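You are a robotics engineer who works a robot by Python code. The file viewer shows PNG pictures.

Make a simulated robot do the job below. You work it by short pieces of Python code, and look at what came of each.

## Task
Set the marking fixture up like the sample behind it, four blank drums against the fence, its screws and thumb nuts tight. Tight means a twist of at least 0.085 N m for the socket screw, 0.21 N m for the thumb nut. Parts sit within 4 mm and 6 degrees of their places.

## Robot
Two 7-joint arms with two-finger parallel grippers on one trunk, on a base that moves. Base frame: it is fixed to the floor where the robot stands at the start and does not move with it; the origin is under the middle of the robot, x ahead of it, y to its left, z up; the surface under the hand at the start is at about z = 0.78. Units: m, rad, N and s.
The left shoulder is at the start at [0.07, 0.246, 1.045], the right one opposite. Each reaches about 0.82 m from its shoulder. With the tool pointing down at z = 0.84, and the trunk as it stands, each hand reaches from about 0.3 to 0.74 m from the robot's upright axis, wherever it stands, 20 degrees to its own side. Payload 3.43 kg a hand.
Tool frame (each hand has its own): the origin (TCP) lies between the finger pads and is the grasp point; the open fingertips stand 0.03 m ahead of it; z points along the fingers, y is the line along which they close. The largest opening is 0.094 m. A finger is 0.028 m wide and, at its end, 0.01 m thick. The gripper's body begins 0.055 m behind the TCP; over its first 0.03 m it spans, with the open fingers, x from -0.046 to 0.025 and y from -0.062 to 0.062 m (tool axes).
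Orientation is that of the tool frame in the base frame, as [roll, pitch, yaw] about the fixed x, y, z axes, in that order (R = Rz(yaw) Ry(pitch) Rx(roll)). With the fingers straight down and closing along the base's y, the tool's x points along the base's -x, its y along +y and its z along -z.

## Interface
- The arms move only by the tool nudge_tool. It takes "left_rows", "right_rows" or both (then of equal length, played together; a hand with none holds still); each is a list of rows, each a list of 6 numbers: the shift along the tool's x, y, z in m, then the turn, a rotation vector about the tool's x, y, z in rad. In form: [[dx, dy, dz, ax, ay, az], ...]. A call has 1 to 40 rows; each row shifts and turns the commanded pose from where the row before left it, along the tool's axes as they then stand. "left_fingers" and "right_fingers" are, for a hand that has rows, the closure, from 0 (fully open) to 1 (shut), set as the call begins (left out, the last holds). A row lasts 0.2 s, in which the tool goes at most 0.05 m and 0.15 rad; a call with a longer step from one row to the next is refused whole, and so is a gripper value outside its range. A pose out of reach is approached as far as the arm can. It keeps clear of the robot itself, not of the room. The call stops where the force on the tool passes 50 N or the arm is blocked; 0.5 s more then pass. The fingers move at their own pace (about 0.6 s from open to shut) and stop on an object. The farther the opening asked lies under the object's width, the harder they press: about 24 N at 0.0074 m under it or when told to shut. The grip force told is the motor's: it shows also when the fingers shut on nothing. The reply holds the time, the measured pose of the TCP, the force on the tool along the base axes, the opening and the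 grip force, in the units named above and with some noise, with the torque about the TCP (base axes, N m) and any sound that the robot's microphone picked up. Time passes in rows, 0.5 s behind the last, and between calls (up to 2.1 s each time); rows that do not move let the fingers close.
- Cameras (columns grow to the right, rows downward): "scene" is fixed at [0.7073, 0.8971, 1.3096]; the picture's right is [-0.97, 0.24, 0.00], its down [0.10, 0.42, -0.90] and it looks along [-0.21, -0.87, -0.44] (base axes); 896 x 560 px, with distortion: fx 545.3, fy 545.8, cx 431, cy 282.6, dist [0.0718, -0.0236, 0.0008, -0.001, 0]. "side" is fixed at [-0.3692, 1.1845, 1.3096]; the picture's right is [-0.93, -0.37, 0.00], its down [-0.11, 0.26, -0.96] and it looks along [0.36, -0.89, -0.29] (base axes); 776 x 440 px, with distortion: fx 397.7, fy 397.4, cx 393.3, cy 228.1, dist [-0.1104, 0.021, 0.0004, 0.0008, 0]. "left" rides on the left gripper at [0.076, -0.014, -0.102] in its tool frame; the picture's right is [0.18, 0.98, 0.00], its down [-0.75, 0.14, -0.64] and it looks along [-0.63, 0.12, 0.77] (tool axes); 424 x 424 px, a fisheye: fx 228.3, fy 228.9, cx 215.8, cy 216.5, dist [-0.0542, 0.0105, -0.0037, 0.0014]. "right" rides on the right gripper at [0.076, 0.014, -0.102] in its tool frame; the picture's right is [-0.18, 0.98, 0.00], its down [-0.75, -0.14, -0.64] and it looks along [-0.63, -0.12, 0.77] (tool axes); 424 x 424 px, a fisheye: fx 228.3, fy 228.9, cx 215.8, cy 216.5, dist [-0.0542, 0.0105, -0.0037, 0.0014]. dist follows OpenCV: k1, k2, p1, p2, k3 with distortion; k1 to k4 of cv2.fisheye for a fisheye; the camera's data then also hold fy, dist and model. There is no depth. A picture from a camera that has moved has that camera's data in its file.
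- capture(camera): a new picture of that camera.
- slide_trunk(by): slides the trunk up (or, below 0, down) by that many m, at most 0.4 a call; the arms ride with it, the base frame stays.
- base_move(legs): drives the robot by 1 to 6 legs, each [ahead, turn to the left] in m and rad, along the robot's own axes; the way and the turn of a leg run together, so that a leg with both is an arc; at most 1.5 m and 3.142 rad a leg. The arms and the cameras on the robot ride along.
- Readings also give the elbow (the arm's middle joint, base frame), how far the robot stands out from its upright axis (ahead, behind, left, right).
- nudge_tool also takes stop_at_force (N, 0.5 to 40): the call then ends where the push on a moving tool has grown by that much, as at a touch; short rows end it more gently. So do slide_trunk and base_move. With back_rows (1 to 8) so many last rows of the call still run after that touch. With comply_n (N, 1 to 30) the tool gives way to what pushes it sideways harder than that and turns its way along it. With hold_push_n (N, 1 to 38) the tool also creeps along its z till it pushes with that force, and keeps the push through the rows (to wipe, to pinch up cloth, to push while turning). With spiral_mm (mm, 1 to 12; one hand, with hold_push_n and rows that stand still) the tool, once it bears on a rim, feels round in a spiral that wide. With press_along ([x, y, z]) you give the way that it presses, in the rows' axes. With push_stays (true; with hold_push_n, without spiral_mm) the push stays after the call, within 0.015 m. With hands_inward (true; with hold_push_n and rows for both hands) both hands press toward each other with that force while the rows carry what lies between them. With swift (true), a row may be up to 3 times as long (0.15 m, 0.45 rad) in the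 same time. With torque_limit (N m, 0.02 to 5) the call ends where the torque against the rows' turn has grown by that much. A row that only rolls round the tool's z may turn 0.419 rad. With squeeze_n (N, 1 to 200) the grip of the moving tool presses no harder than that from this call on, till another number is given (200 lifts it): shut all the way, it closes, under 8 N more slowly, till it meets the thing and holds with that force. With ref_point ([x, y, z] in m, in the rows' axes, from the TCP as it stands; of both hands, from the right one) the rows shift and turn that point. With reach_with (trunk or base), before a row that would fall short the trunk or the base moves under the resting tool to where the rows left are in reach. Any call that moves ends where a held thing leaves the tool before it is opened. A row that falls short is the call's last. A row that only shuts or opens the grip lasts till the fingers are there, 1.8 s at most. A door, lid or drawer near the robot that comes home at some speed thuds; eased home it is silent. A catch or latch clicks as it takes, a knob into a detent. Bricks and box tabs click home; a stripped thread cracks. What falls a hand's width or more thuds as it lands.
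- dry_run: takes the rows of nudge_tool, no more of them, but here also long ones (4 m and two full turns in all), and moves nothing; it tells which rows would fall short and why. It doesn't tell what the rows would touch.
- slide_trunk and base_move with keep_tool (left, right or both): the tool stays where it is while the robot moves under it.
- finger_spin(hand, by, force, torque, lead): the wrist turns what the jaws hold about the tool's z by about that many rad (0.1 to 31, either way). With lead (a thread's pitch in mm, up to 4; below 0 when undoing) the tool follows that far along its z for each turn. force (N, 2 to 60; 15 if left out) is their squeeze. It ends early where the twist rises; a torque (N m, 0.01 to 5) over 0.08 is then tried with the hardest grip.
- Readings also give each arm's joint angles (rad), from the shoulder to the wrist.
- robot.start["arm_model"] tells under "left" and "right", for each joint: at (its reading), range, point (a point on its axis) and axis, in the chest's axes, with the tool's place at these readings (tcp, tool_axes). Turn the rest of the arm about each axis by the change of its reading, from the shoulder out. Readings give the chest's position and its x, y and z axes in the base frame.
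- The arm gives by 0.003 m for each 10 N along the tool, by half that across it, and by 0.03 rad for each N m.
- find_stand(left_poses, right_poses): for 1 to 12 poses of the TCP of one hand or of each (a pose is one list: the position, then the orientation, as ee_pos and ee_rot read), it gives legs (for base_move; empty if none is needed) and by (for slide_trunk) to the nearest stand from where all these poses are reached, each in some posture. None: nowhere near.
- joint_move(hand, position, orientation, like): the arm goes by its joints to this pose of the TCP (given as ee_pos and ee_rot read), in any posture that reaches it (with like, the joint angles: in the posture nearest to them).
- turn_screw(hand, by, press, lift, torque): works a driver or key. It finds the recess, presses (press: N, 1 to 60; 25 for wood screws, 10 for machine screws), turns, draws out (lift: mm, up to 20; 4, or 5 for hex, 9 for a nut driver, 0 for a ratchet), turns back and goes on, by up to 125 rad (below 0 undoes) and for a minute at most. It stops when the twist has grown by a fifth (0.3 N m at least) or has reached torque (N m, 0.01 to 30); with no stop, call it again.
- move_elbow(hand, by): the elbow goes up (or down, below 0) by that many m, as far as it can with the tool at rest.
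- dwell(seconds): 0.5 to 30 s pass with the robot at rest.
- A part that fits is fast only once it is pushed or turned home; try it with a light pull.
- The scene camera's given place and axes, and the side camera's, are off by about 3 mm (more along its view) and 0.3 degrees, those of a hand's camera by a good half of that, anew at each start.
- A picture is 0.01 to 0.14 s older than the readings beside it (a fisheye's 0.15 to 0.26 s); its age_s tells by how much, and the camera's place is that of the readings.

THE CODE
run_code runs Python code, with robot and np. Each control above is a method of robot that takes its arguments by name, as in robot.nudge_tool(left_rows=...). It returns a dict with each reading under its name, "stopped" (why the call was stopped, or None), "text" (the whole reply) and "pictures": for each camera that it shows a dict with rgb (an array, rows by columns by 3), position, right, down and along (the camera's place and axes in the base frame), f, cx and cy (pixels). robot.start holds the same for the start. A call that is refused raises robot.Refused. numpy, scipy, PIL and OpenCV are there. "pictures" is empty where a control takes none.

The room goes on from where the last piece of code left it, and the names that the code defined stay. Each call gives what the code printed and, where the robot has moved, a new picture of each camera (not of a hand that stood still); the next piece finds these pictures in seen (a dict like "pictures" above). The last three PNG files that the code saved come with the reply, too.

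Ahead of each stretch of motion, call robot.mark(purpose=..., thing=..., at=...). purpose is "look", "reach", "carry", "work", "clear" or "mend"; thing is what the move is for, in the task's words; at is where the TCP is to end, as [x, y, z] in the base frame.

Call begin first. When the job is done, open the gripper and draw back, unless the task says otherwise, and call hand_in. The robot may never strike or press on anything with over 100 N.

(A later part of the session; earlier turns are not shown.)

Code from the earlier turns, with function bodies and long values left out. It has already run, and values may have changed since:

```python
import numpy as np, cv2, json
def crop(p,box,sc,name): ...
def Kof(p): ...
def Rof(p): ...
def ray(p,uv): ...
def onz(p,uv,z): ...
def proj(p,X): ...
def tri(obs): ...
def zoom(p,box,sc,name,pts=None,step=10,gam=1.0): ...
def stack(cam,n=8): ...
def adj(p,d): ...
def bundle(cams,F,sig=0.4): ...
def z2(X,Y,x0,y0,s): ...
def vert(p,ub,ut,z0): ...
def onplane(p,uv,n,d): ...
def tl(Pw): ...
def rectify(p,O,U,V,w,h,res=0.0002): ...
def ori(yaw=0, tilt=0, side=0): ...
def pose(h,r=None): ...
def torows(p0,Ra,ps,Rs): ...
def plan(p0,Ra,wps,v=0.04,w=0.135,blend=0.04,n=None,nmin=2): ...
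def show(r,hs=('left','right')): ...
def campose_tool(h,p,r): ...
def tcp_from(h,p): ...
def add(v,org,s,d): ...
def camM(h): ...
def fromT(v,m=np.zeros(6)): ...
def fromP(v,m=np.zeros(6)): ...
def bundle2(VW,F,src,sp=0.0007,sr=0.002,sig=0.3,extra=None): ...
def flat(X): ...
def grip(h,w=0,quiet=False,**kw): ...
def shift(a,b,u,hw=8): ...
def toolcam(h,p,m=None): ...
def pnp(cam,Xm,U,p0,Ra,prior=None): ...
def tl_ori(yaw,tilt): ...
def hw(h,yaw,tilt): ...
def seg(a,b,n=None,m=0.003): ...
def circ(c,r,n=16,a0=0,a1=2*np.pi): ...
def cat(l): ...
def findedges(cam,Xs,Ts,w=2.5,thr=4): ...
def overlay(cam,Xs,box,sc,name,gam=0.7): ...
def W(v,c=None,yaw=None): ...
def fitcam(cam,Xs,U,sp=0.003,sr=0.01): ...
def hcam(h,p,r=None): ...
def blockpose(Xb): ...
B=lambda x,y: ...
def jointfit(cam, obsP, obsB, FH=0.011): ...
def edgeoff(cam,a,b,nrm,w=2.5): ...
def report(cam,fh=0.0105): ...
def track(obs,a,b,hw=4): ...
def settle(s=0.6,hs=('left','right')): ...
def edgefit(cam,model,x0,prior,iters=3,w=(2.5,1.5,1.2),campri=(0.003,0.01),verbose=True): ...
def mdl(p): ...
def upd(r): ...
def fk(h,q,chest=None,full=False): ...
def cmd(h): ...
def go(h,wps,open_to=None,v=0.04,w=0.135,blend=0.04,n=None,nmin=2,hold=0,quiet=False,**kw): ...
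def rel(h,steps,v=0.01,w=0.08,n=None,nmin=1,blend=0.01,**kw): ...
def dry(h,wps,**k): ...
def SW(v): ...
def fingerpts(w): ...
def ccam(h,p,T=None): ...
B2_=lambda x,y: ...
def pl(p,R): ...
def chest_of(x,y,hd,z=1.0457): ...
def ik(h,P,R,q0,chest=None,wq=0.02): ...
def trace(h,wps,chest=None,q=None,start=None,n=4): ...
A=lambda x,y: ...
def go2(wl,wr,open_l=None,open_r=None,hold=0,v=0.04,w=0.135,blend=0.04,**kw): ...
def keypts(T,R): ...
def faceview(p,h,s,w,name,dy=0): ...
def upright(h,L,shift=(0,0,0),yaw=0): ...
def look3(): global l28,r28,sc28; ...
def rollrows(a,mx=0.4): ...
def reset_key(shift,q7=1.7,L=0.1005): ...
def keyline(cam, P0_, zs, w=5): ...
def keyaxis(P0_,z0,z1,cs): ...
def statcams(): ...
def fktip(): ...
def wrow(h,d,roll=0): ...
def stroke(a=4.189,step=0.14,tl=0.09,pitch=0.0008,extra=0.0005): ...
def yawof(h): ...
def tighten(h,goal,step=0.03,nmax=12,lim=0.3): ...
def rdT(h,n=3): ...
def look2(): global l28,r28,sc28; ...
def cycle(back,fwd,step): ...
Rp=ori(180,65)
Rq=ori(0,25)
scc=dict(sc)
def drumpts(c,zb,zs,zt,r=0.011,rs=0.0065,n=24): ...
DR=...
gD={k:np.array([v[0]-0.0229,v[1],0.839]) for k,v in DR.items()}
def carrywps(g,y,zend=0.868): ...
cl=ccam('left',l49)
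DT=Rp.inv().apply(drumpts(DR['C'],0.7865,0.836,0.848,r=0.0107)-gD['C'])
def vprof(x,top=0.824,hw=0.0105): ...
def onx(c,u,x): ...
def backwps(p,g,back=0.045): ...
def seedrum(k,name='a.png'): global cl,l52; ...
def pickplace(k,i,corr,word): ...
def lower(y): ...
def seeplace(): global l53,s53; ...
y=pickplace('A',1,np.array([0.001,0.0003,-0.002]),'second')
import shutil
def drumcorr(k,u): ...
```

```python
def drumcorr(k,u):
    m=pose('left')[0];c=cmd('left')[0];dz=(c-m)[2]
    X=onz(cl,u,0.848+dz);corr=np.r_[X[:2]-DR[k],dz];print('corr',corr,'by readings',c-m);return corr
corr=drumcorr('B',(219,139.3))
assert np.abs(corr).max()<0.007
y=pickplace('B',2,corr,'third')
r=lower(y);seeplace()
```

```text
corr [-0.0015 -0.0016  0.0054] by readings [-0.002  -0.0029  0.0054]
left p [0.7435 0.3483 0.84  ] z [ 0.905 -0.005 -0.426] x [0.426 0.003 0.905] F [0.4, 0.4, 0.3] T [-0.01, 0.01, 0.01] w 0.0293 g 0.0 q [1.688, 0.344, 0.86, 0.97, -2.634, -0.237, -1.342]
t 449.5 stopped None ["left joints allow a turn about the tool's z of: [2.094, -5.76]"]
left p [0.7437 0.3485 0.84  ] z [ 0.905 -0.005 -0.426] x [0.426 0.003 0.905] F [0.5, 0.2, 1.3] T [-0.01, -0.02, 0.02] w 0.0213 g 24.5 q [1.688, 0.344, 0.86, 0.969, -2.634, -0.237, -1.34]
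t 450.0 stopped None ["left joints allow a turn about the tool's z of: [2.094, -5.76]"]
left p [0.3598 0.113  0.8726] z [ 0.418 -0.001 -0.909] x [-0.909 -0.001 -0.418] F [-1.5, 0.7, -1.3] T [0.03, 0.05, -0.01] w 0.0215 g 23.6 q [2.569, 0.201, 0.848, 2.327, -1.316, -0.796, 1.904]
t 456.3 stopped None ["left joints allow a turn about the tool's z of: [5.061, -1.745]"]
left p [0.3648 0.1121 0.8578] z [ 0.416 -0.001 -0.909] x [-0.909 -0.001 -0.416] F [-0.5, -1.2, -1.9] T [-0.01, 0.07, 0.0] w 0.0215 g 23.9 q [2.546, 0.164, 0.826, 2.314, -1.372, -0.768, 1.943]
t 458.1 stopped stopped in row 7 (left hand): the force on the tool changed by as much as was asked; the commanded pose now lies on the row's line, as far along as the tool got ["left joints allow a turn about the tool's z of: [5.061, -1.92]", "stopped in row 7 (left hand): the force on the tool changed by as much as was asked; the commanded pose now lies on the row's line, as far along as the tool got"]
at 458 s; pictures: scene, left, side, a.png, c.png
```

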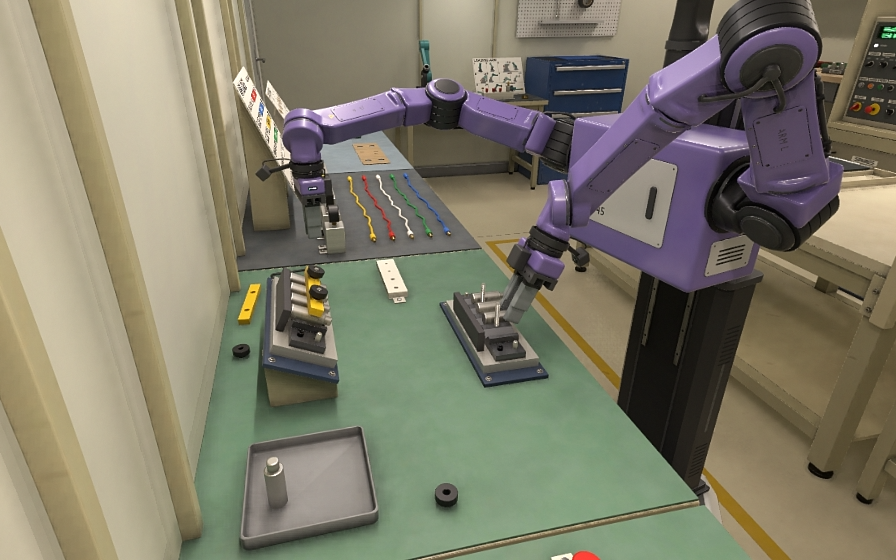

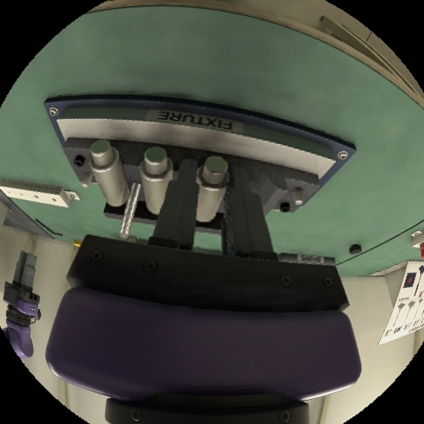

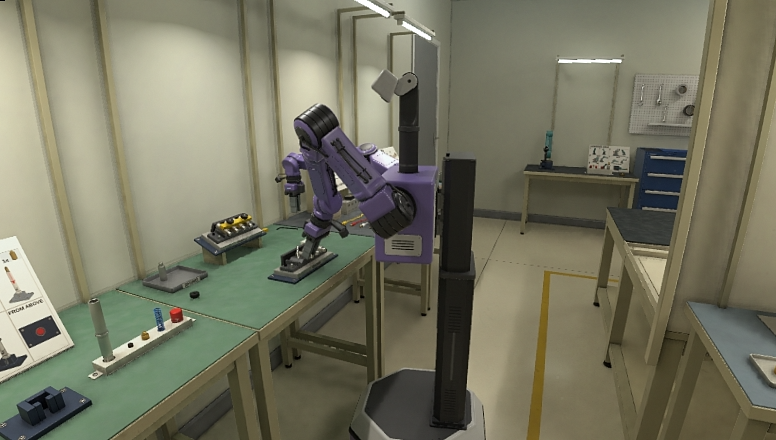

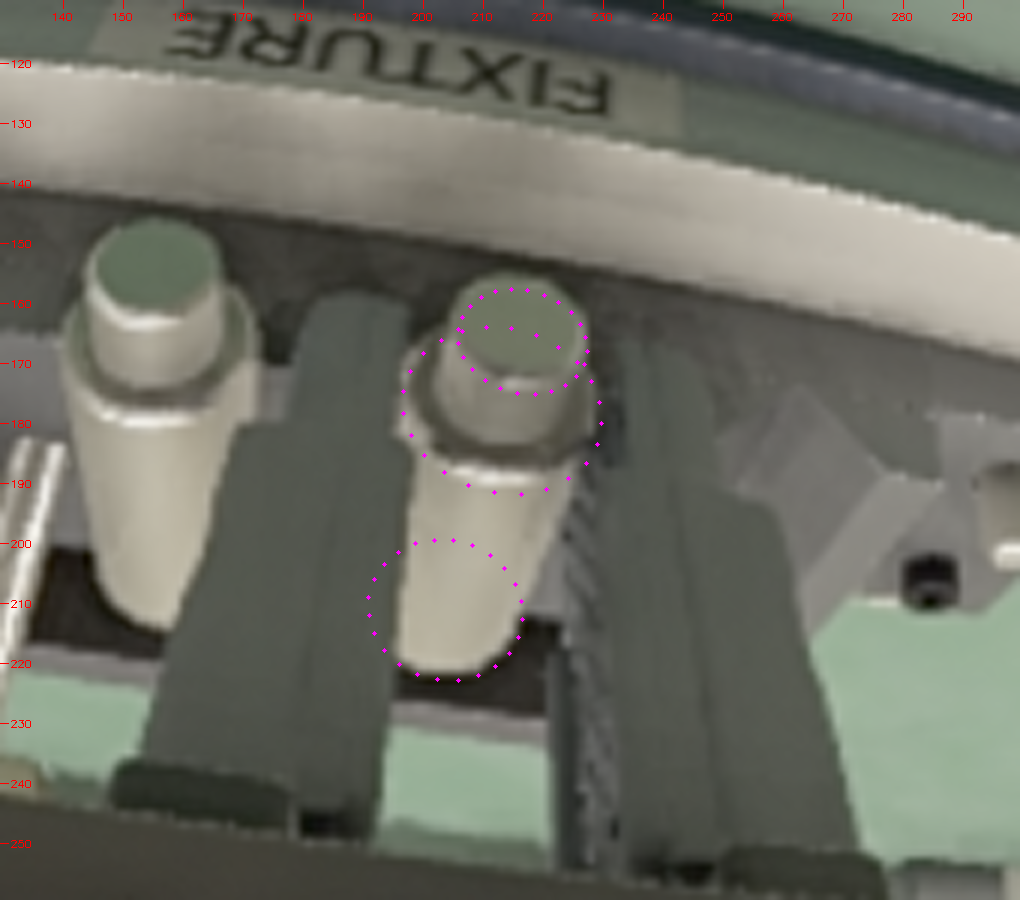

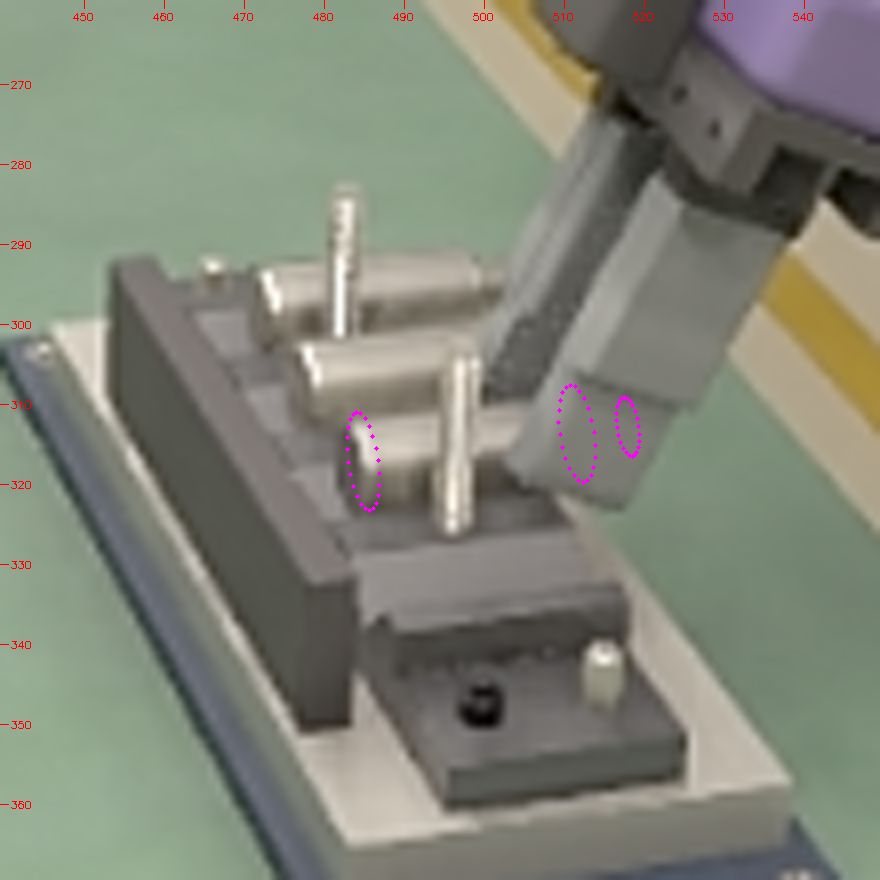

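```python
robot.mark(purpose='clear',thing='third drum',at=[0.35,0.112,0.92])
r=grip('left',0.030)
robot.mark(purpose='reach',thing='fourth drum',at=gD['D'].tolist())
r=go('left',backwps(cmd('left')[0],gD['D']),hold=2)
seedrum('D')
```

```text
left p [0.3649 0.1121 0.8579] z [ 0.416 -0.001 -0.909] x [-0.909 -0.001 -0.416] F [0.4, 0.4, 0.2] T [0.0, 0.03, -0.01] w 0.03 g 0.0 q [2.545, 0.162, 0.826, 2.313, -1.372, -0.768, 1.943]
t 458.7 stopped None ["left joints allow a turn about the tool's z of: [5.061, -1.92]"]
left p [0.7032 0.3877 0.8623] z [ 0.907 -0.003 -0.42 ] x [ 0.42  -0.003  0.907] F [-1.0, -0.6, -0.5] T [-0.03, 0.01, 0.03] w 0.03 g 0.0 q [1.784, 0.555, 0.867, 1.218, -2.737, -0.278, -1.309]
t 464.7 stopped None ["left joints allow a turn about the tool's z of: [1.92, -5.76]"]
top predicted [215.8896 142.2493] cmd [0.7043 0.3874 0.861 ]
at 465 s; pictures: scene, left, side, a.png
```

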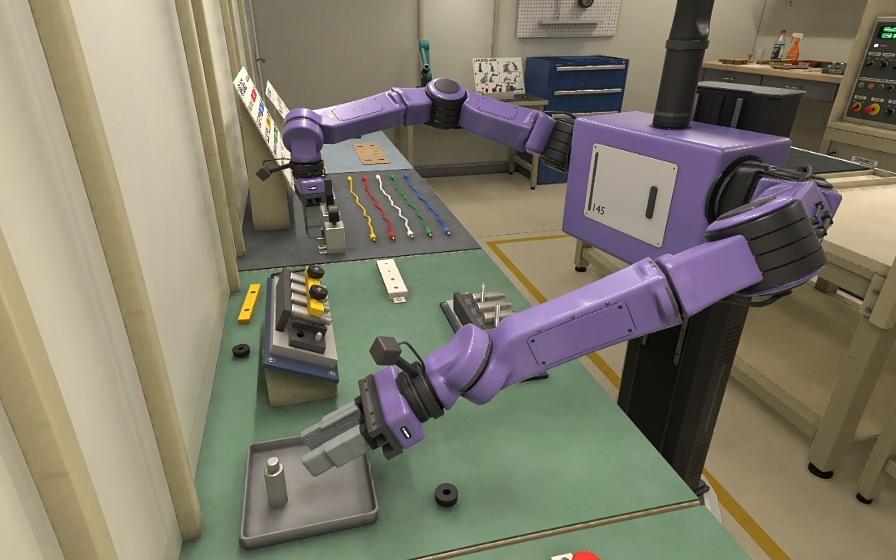

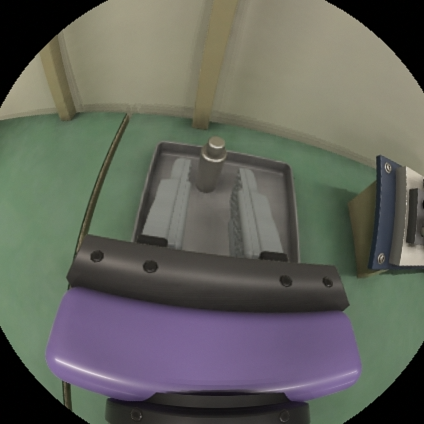

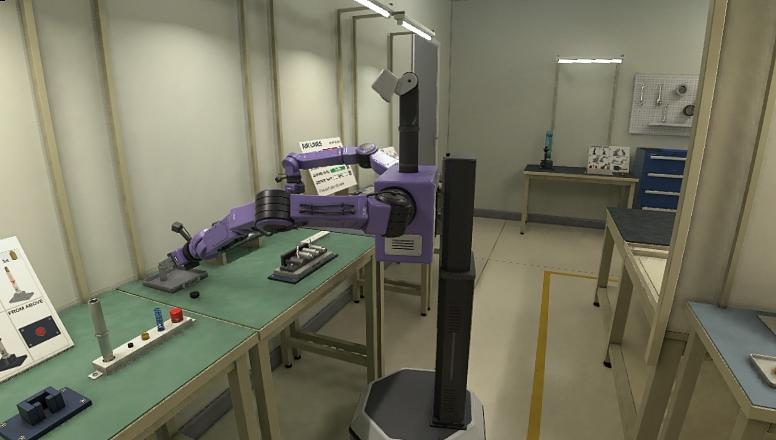

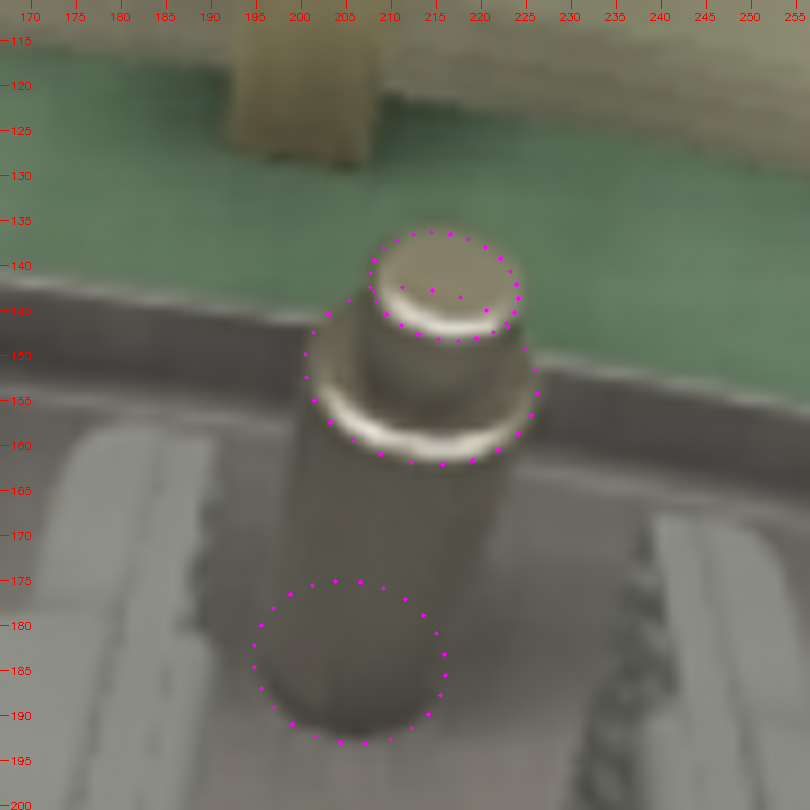

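```python
corr=np.array([0.0016,0,-0.0008])
y=pickplace('D',3,corr,'fourth')
r=lower(y);seeplace()
```

```text
left p [0.7467 0.3889 0.8404] z [ 0.907 -0.003 -0.421] x [ 0.421 -0.002  0.907] F [0.1, 0.1, -0.3] T [0.0, -0.04, 0.01] w 0.03 g 0.0 q [1.658, 0.386, 0.892, 0.888, -2.515, -0.136, -1.571]
t 466.7 stopped None ["left joints allow a turn about the tool's z of: [1.92, -5.934]"]
left p [0.7471 0.3889 0.8399] z [ 0.907 -0.003 -0.421] x [ 0.421 -0.002  0.907] F [0.8, -0.6, 0.1] T [0.03, 0.0, -0.03] w 0.021 g 24.8 q [1.656, 0.384, 0.892, 0.885, -2.515, -0.133, -1.571]
t 467.2 stopped None ["left joints allow a turn about the tool's z of: [1.92, -5.934]"]
left p [0.3637 0.1524 0.874 ] z [ 0.424 -0.002 -0.906] x [-0.906 -0.001 -0.424] F [-0.1, 0.0, -1.5] T [0.03, 0.06, 0.0] w 0.021 g 24.0 q [2.525, 0.407, 0.817, 2.382, -1.372, -0.904, 1.838]
t 473.5 stopped None ["left joints allow a turn about the tool's z of: [4.887, -1.745]"]
left p [0.36   0.1486 0.855 ] z [ 0.424 -0.003 -0.906] x [-0.906  0.001 -0.424] F [-0.4, 0.3, -2.1] T [0.02, 0.01, 0.01] w 0.021 g 23.9 q [2.485, 0.372, 0.806, 2.389, -1.456, -0.892, 1.918]
t 475.4 stopped stopped in row 7 (left hand): the force on the tool changed by as much as was asked; the commanded pose now lies on the row's line, as far along as the tool got ["left joints allow a turn about the tool's z of: [4.887, -1.047]", "stopped in row 7 (left hand): the force on the tool changed by as much as was asked; the commanded pose now lies on the row's line, as far along as the tool got"]
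at 475 s; pictures: scene, left, side, a.png, c.png
```

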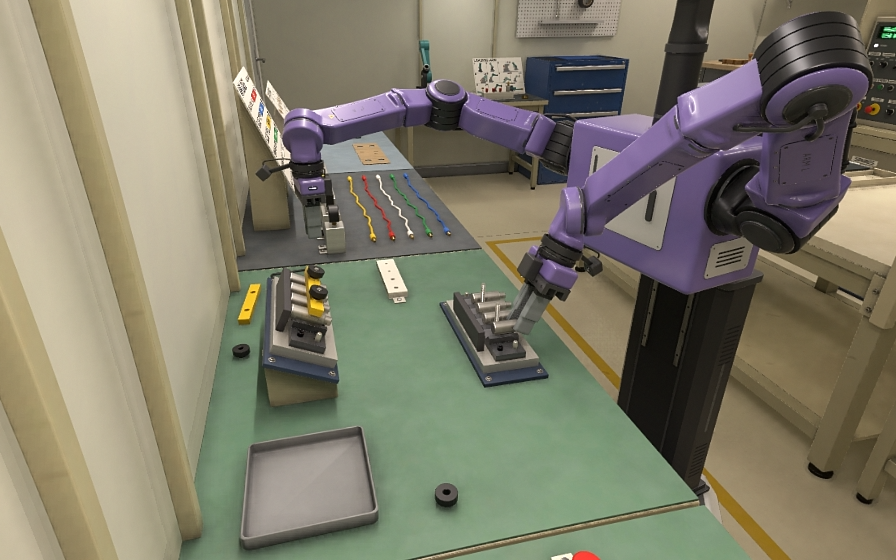

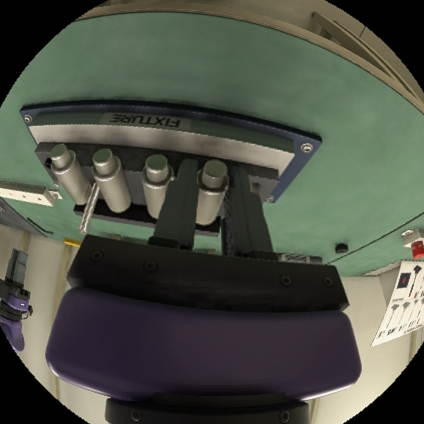

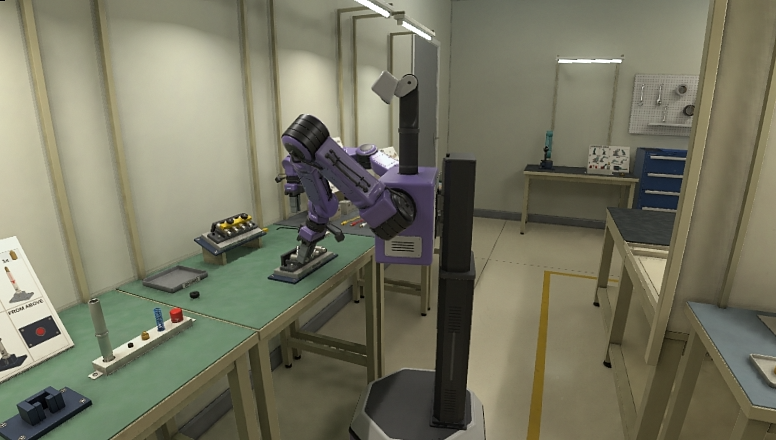

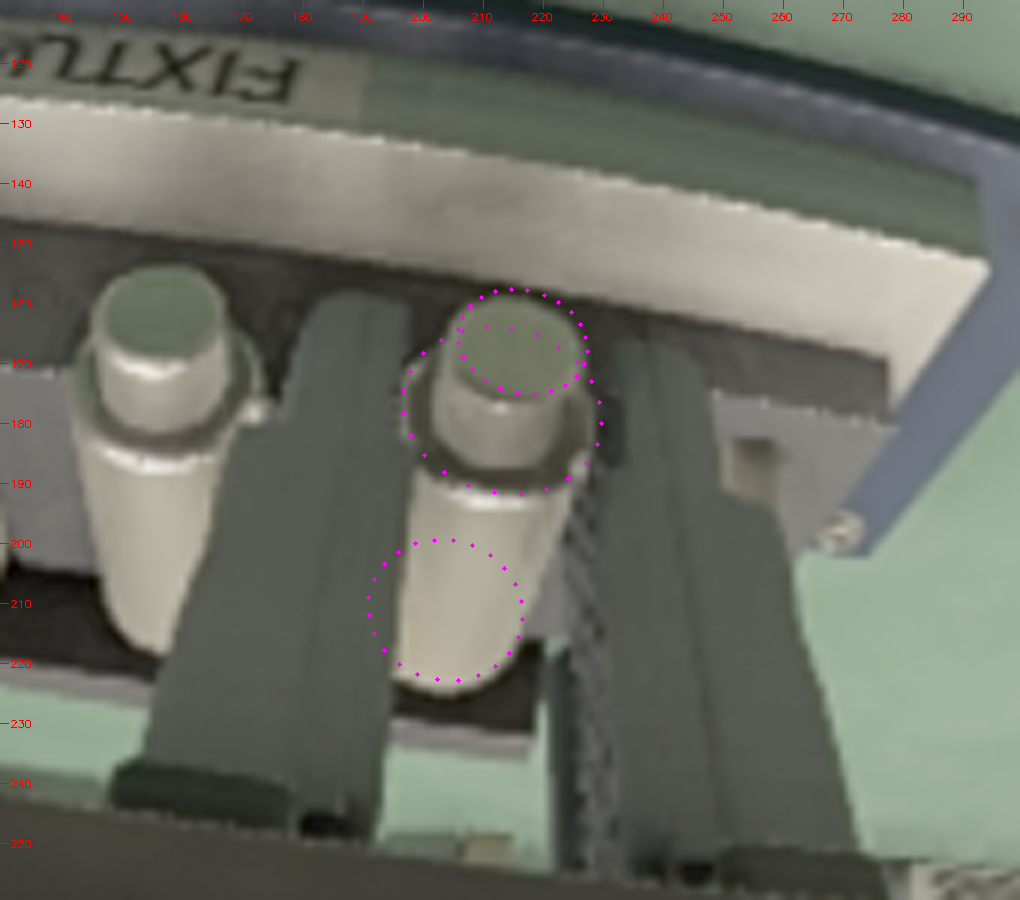

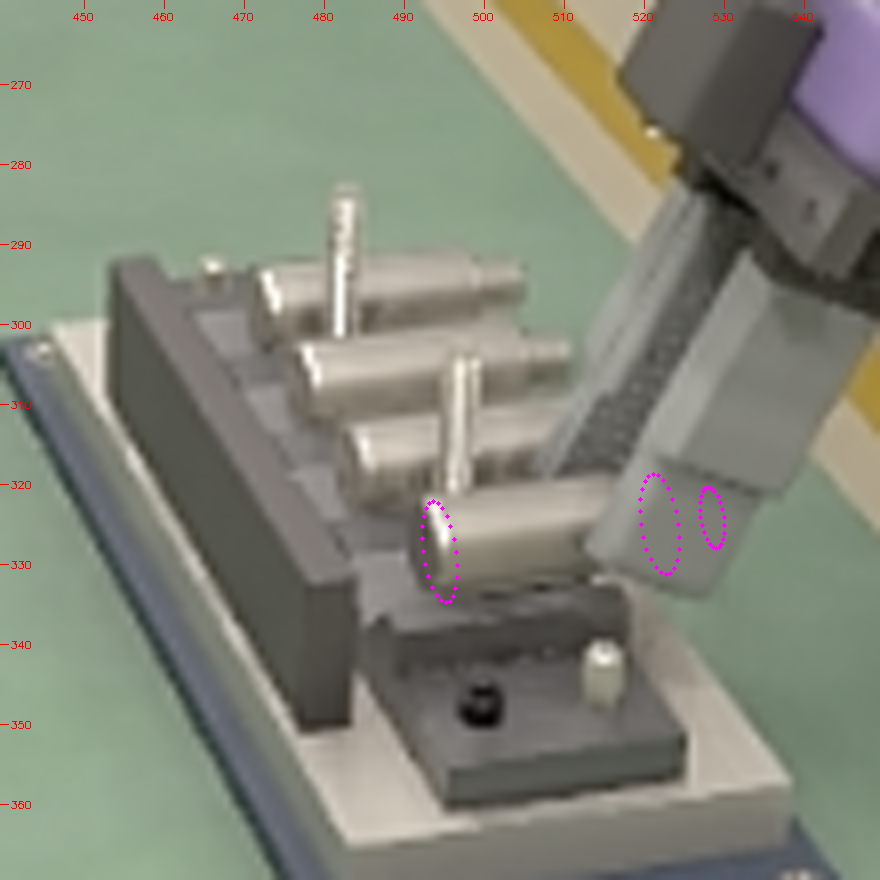

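```python
robot.mark(purpose='clear',thing='fourth drum',at=[0.329,0.1486,0.8585])
r=grip('left',0.028)
p,Rr=cmd('left');Rv=ori(0,0)
w=[(np.array([0.329,p[1],0.859]),Rv),(np.array([0.329,0.1302,0.859]),Rv)]
dry('left',w+[(np.array([0.36,0.13,0.859]),Rv),(np.array([0.329,0.13,0.859]),Rv),(np.array([0.329,0.054,0.859]),Rv),(np.array([0.36,0.054,0.859]),Rv)])
robot.mark(purpose='reach',thing='stub ends of the left two drums',at=[0.329,0.1302,0.859])
r=go('left',w,v=0.014,w=0.12,blend=0.005,hold=1)
l54=stack('left');zoom(l54,(130,110,300,260),6,'a.png',gam=0.6)
s54=stack('scene');scc['rgb']=s54['rgb'];p,Rr=pose('left');zoom(scc,(450,260,560,370),8,'c.png',gam=0.7)
```

```text
left p [0.3599 0.1481 0.8575] z [ 0.424 -0.003 -0.906] x [-0.906  0.001 -0.424] F [0.2, 0.5, 0.3] T [0.0, -0.01, -0.01] w 0.0281 g 0.1 q [2.485, 0.368, 0.808, 2.388, -1.456, -0.89, 1.92]
t 476.0 stopped None ["left joints allow a turn about the tool's z of: [4.887, -1.047]"]
9 every row is in reach
left p [0.329  0.1305 0.86  ] z [-0.005  0.002 -1.   ] x [-1.     0.003  0.005] F [-0.4, -0.4, 0.2] T [0.01, 0.03, 0.01] w 0.0281 g 0.1 q [2.368, 0.363, 0.918, 2.189, -0.728, -1.136, 1.48]
t 477.9 stopped None ["left joints allow a turn about the tool's z of: [5.585, -2.618]"]
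at 478 s; pictures: scene, left, side, a.png, c.png
```

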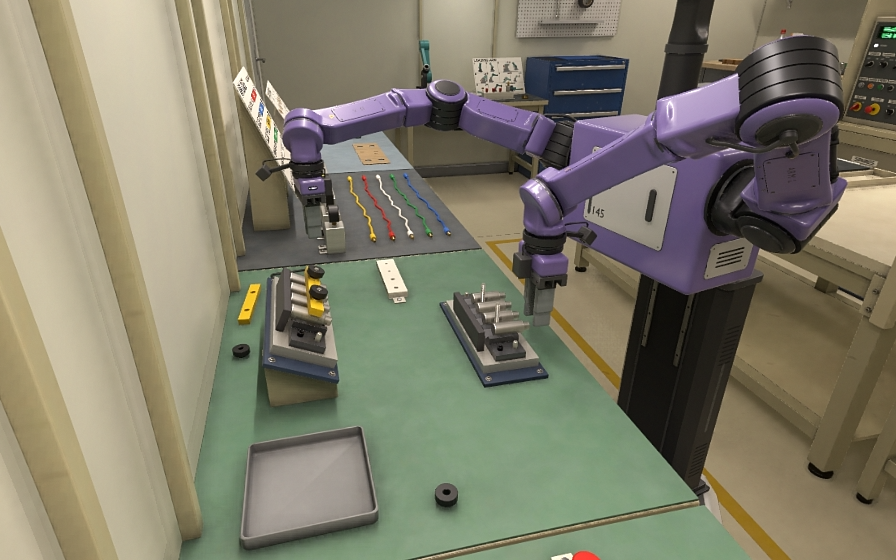

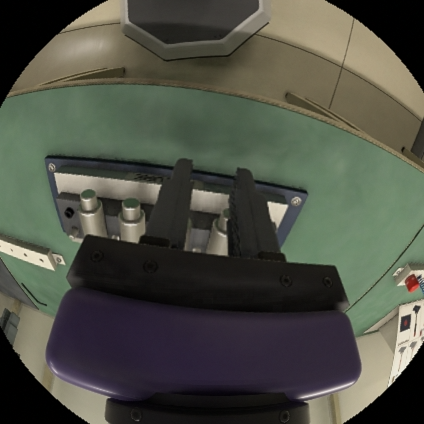

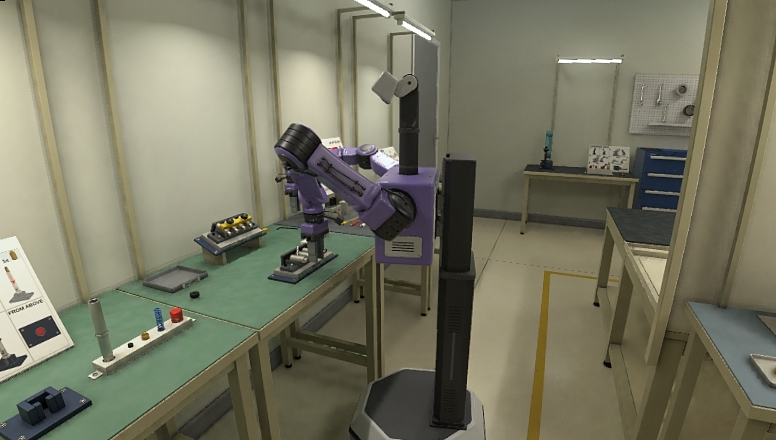

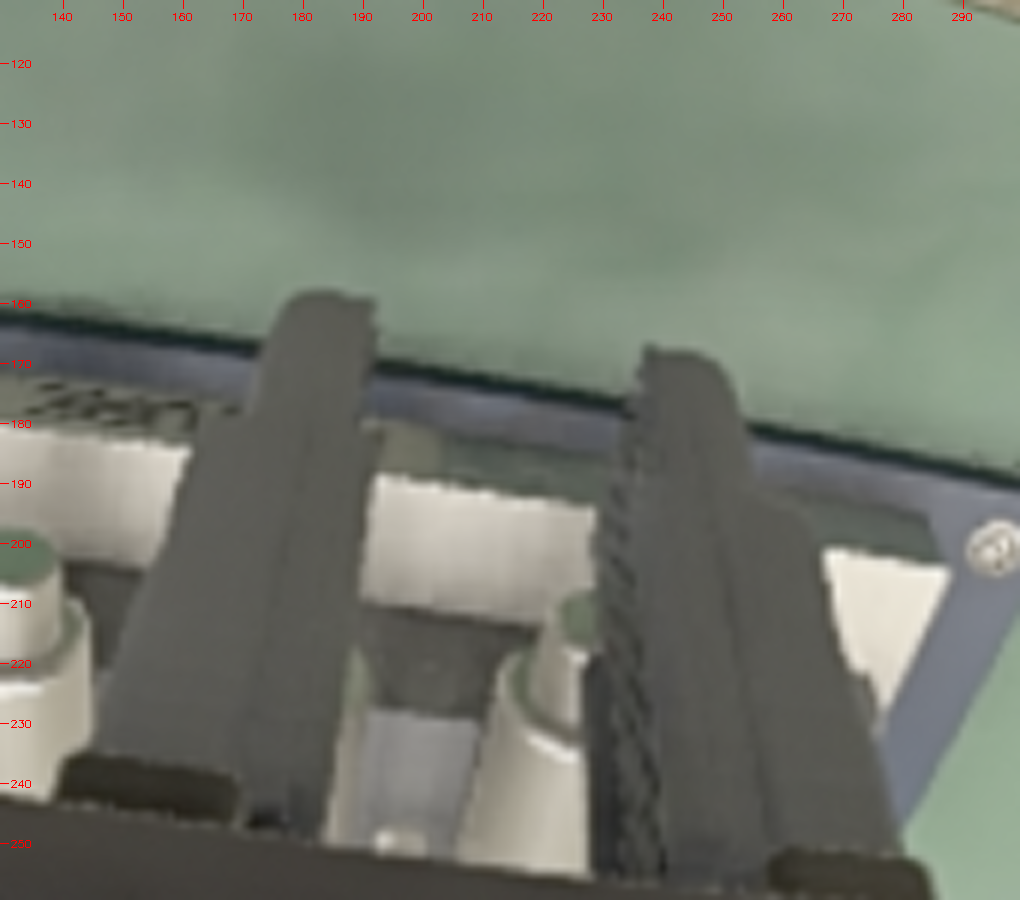

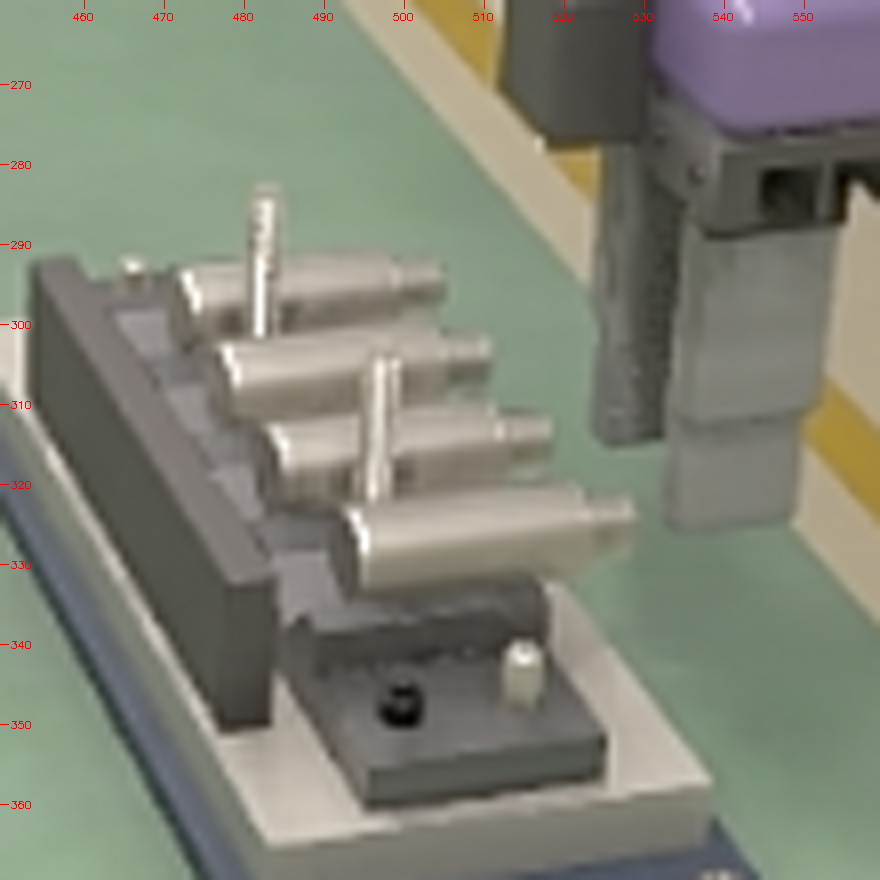

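```python
robot.mark(purpose='work',thing='push the left two drums against the fence',at=[0.359,0.13,0.857])
p,Rr=cmd('left')
r=go('left',[(p+[0.005,0,-0.003],Rr),(p+[0.036,0,-0.003],Rr)],v=0.005,blend=0.002,stop_at_force=7)
s55=stack('scene');scc['rgb']=s55['rgb'];zoom(scc,(440,260,550,370),8,'c.png',gam=0.7)
```

```text
left p [0.3585 0.1302 0.8561] z [-0.005  0.002 -1.   ] x [-1.     0.003  0.005] F [-0.4, -0.6, -0.2] T [0.01, 0.01, 0.0] w 0.0281 g 0.0 q [2.313, 0.335, 0.916, 2.079, -0.717, -1.164, 1.429]
t 480.4 stopped stopped in row 10 (left hand): the force on the tool changed by as much as was asked; the commanded pose now lies on the row's line, as far along as the tool got ["left joints allow a turn about the tool's z of: [5.411, -2.443]", "stopped in row 10 (left hand): the force on the tool changed by as much as was asked; the commanded pose now lies on the row's line, as far along as the tool got"]
at 480 s; pictures: scene, left, side, c.png
```

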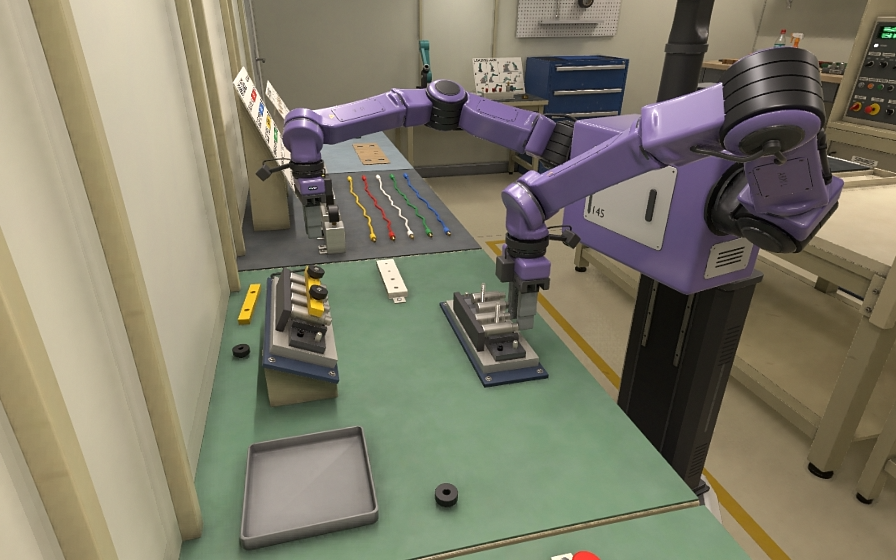

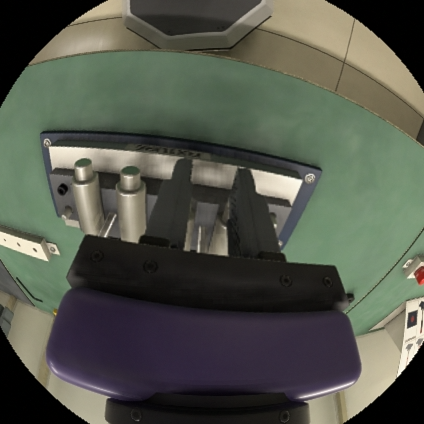

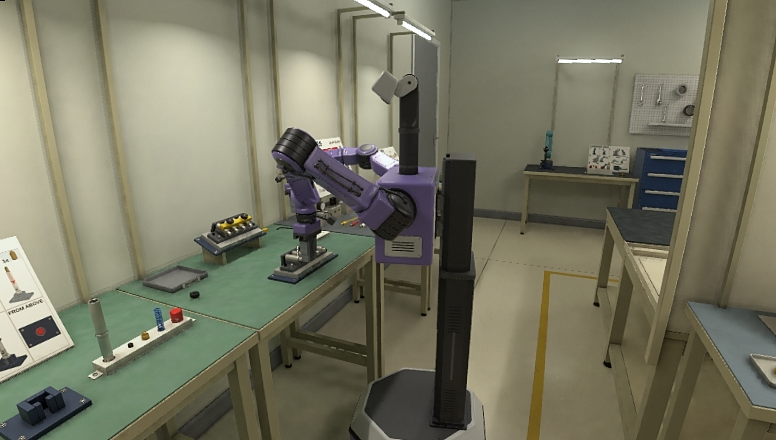

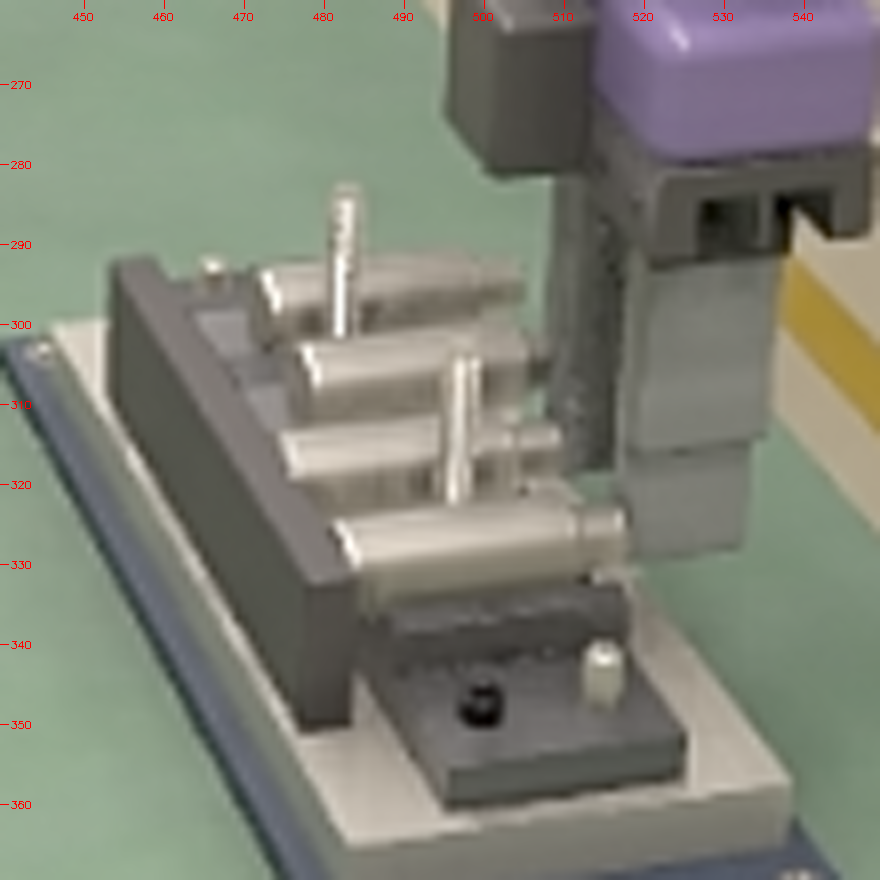

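```python
robot.mark(purpose='reach',thing='stub ends of the right two drums',at=[0.329,0.0545,0.857])
p,Rr=cmd('left')
r=go('left',[(np.array([0.326,p[1],0.857]),Rv),(np.array([0.326,0.0545,0.857]),Rv),(np.array([0.332,0.0545,0.857]),Rv)],v=0.022,blend=0.006,hold=1)
robot.mark(purpose='work',thing='push the right two drums against the fence',at=[0.359,0.0545,0.857])
p,Rr=cmd('left');m=pose('left')[0];d=np.array([0,0.0545-m[1],0.8565-m[2]]);print(d);d=np.clip(d,-0.003,0.003)
r=go('left',[(p+d+[0.004,0,0],Rr),(p+d+[0.034,0,0],Rr)],v=0.005,blend=0.002,stop_at_force=7)
s55=stack('scene');scc['rgb']=s55['rgb'];zoom(scc,(440,260,550,370),8,'c.png',gam=0.7)
```

```text
left p [0.3328 0.0545 0.8565] z [ 0.001  0.002 -1.   ] x [-1.    -0.003 -0.001] F [-0.2, 0.9, -0.1] T [0.02, -0.02, 0.01] w 0.0281 g 0.1 q [2.321, 0.122, 1.026, 2.042, -0.665, -1.114, 1.581]
t 482.5 stopped None ["left joints allow a turn about the tool's z of: [5.585, -2.094]"]
[0. 0. 0.]
left p [0.3576 0.0539 0.8572] z [-0.002  0.001 -1.   ] x [-1.    -0.001  0.002] F [0.0, 0.2, -0.3] T [0.03, 0.01, -0.01] w 0.0281 g 0.1 q [2.278, 0.113, 1.019, 1.948, -0.644, -1.161, 1.529]
t 484.7 stopped stopped in row 9 (left hand): the force on the tool changed by as much as was asked; the commanded pose now lies on the row's line, as far along as the tool got ["left joints allow a turn about the tool's z of: [5.585, -2.094]", "stopped in row 9 (left hand): the force on the tool changed by as much as was asked; the commanded pose now lies on the row's line, as far along as the tool got"]
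at 485 s; pictures: scene, left, side, c.png
```

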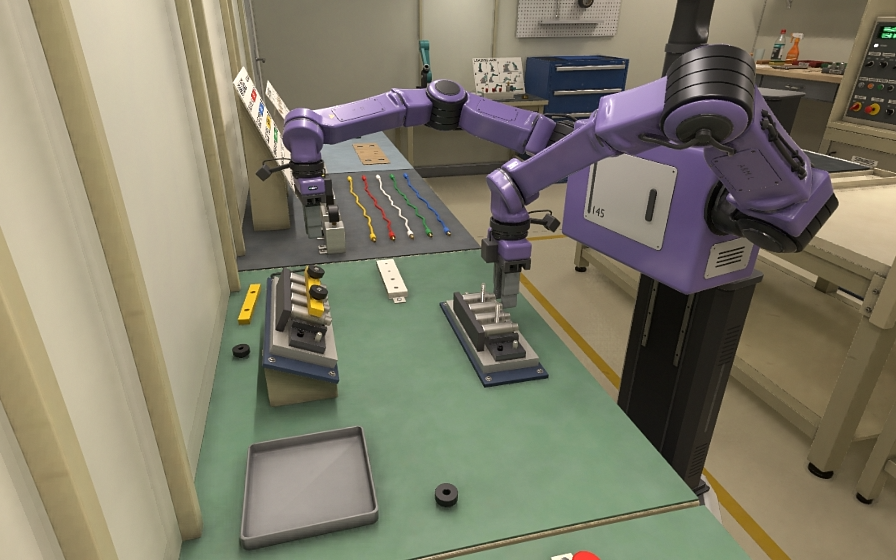

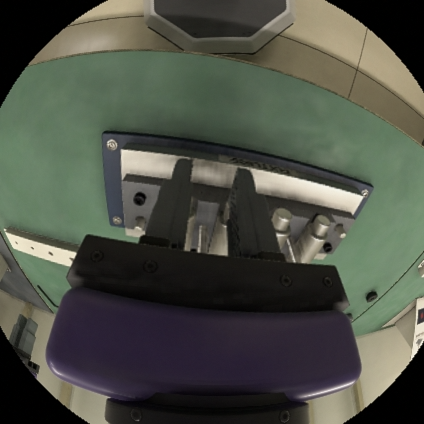

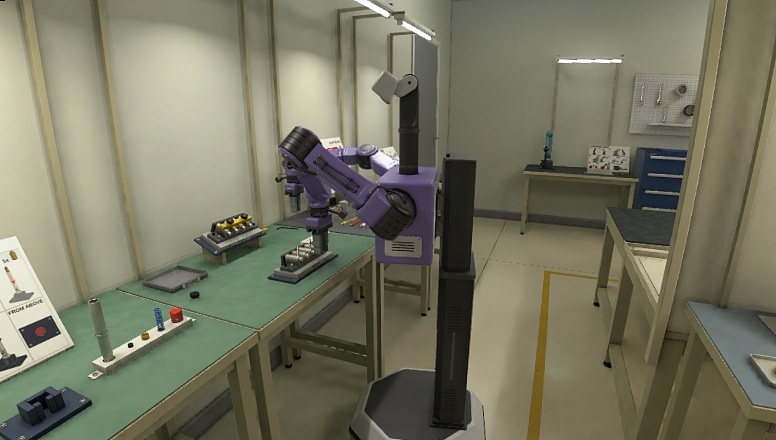

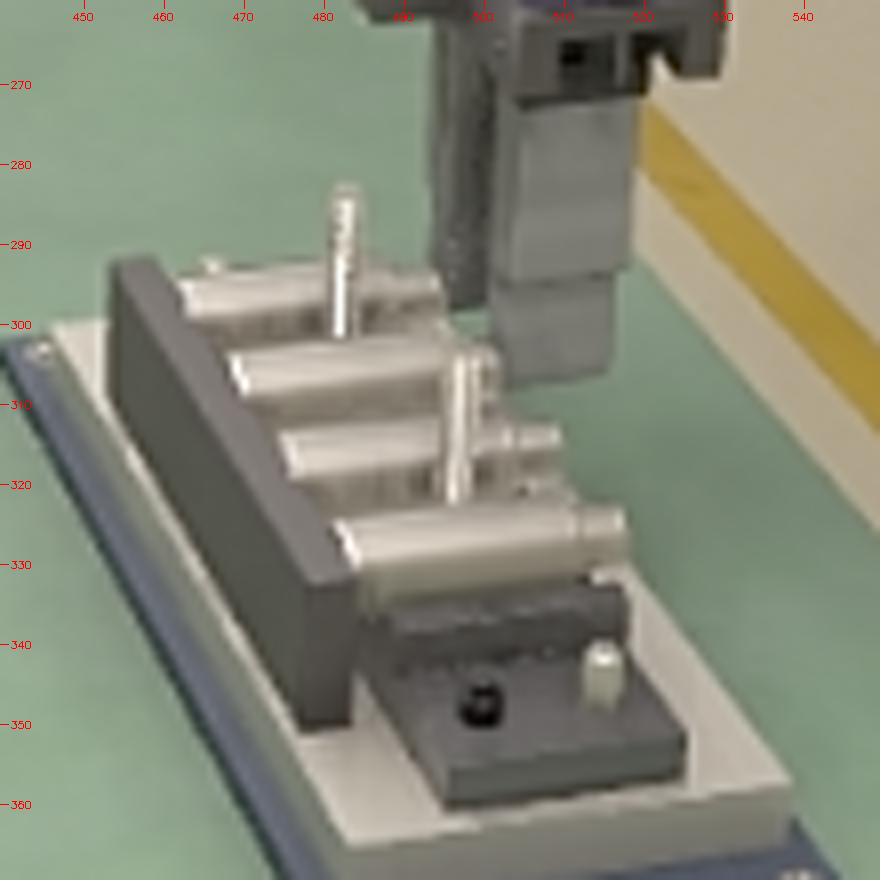

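```python
def boxpts(x0,x1,y0,y1,z0,z1,n=6):
    P=[];t=np.linspace(0,1,n)
    for a in (0,1):
        for b in (0,1):
            P+=[[x0+(x1-x0)*s,(y0,y1)[a],(z0,z1)[b]] for s in t]+[[(x0,x1)[a],y0+(y1-y0)*s,(z0,z1)[b]] for s in t]+[[(x0,x1)[a],(y0,y1)[b],z0+(z1-z0)*s] for s in t]
    return np.array(P)
p,Rr=pose('left')
G=np.vstack([boxpts(-0.046,0.025,-0.062,0.062,-0.085,-0.055),[[0.076,-0.014,-0.102]]])
zoom(scc,(465,165,585,320),7,'a.png',gam=0.7,pts=proj(scc,p+Rr.apply(G)))
p,Rr=pose('right');G=np.vstack([boxpts(-0.046,0.025,-0.062,0.062,-0.085,-0.055),[[0.076,0.014,-0.102]]])
zoom(scc,(245,105,345,240),8,'b.png',gam=0.7,pts=proj(scc,p+Rr.apply(G)))
l55=stack('left');zoom(l55,(20,200,404,424),3,'c.png',gam=0.5,pts=proj(toolcam('left',l55),boxpts(-0.046,0.025,-0.062,0.062,-0.085,-0.055,n=12)))
```

```text
at 485 s; pictures: a.png, b.png, c.png
```

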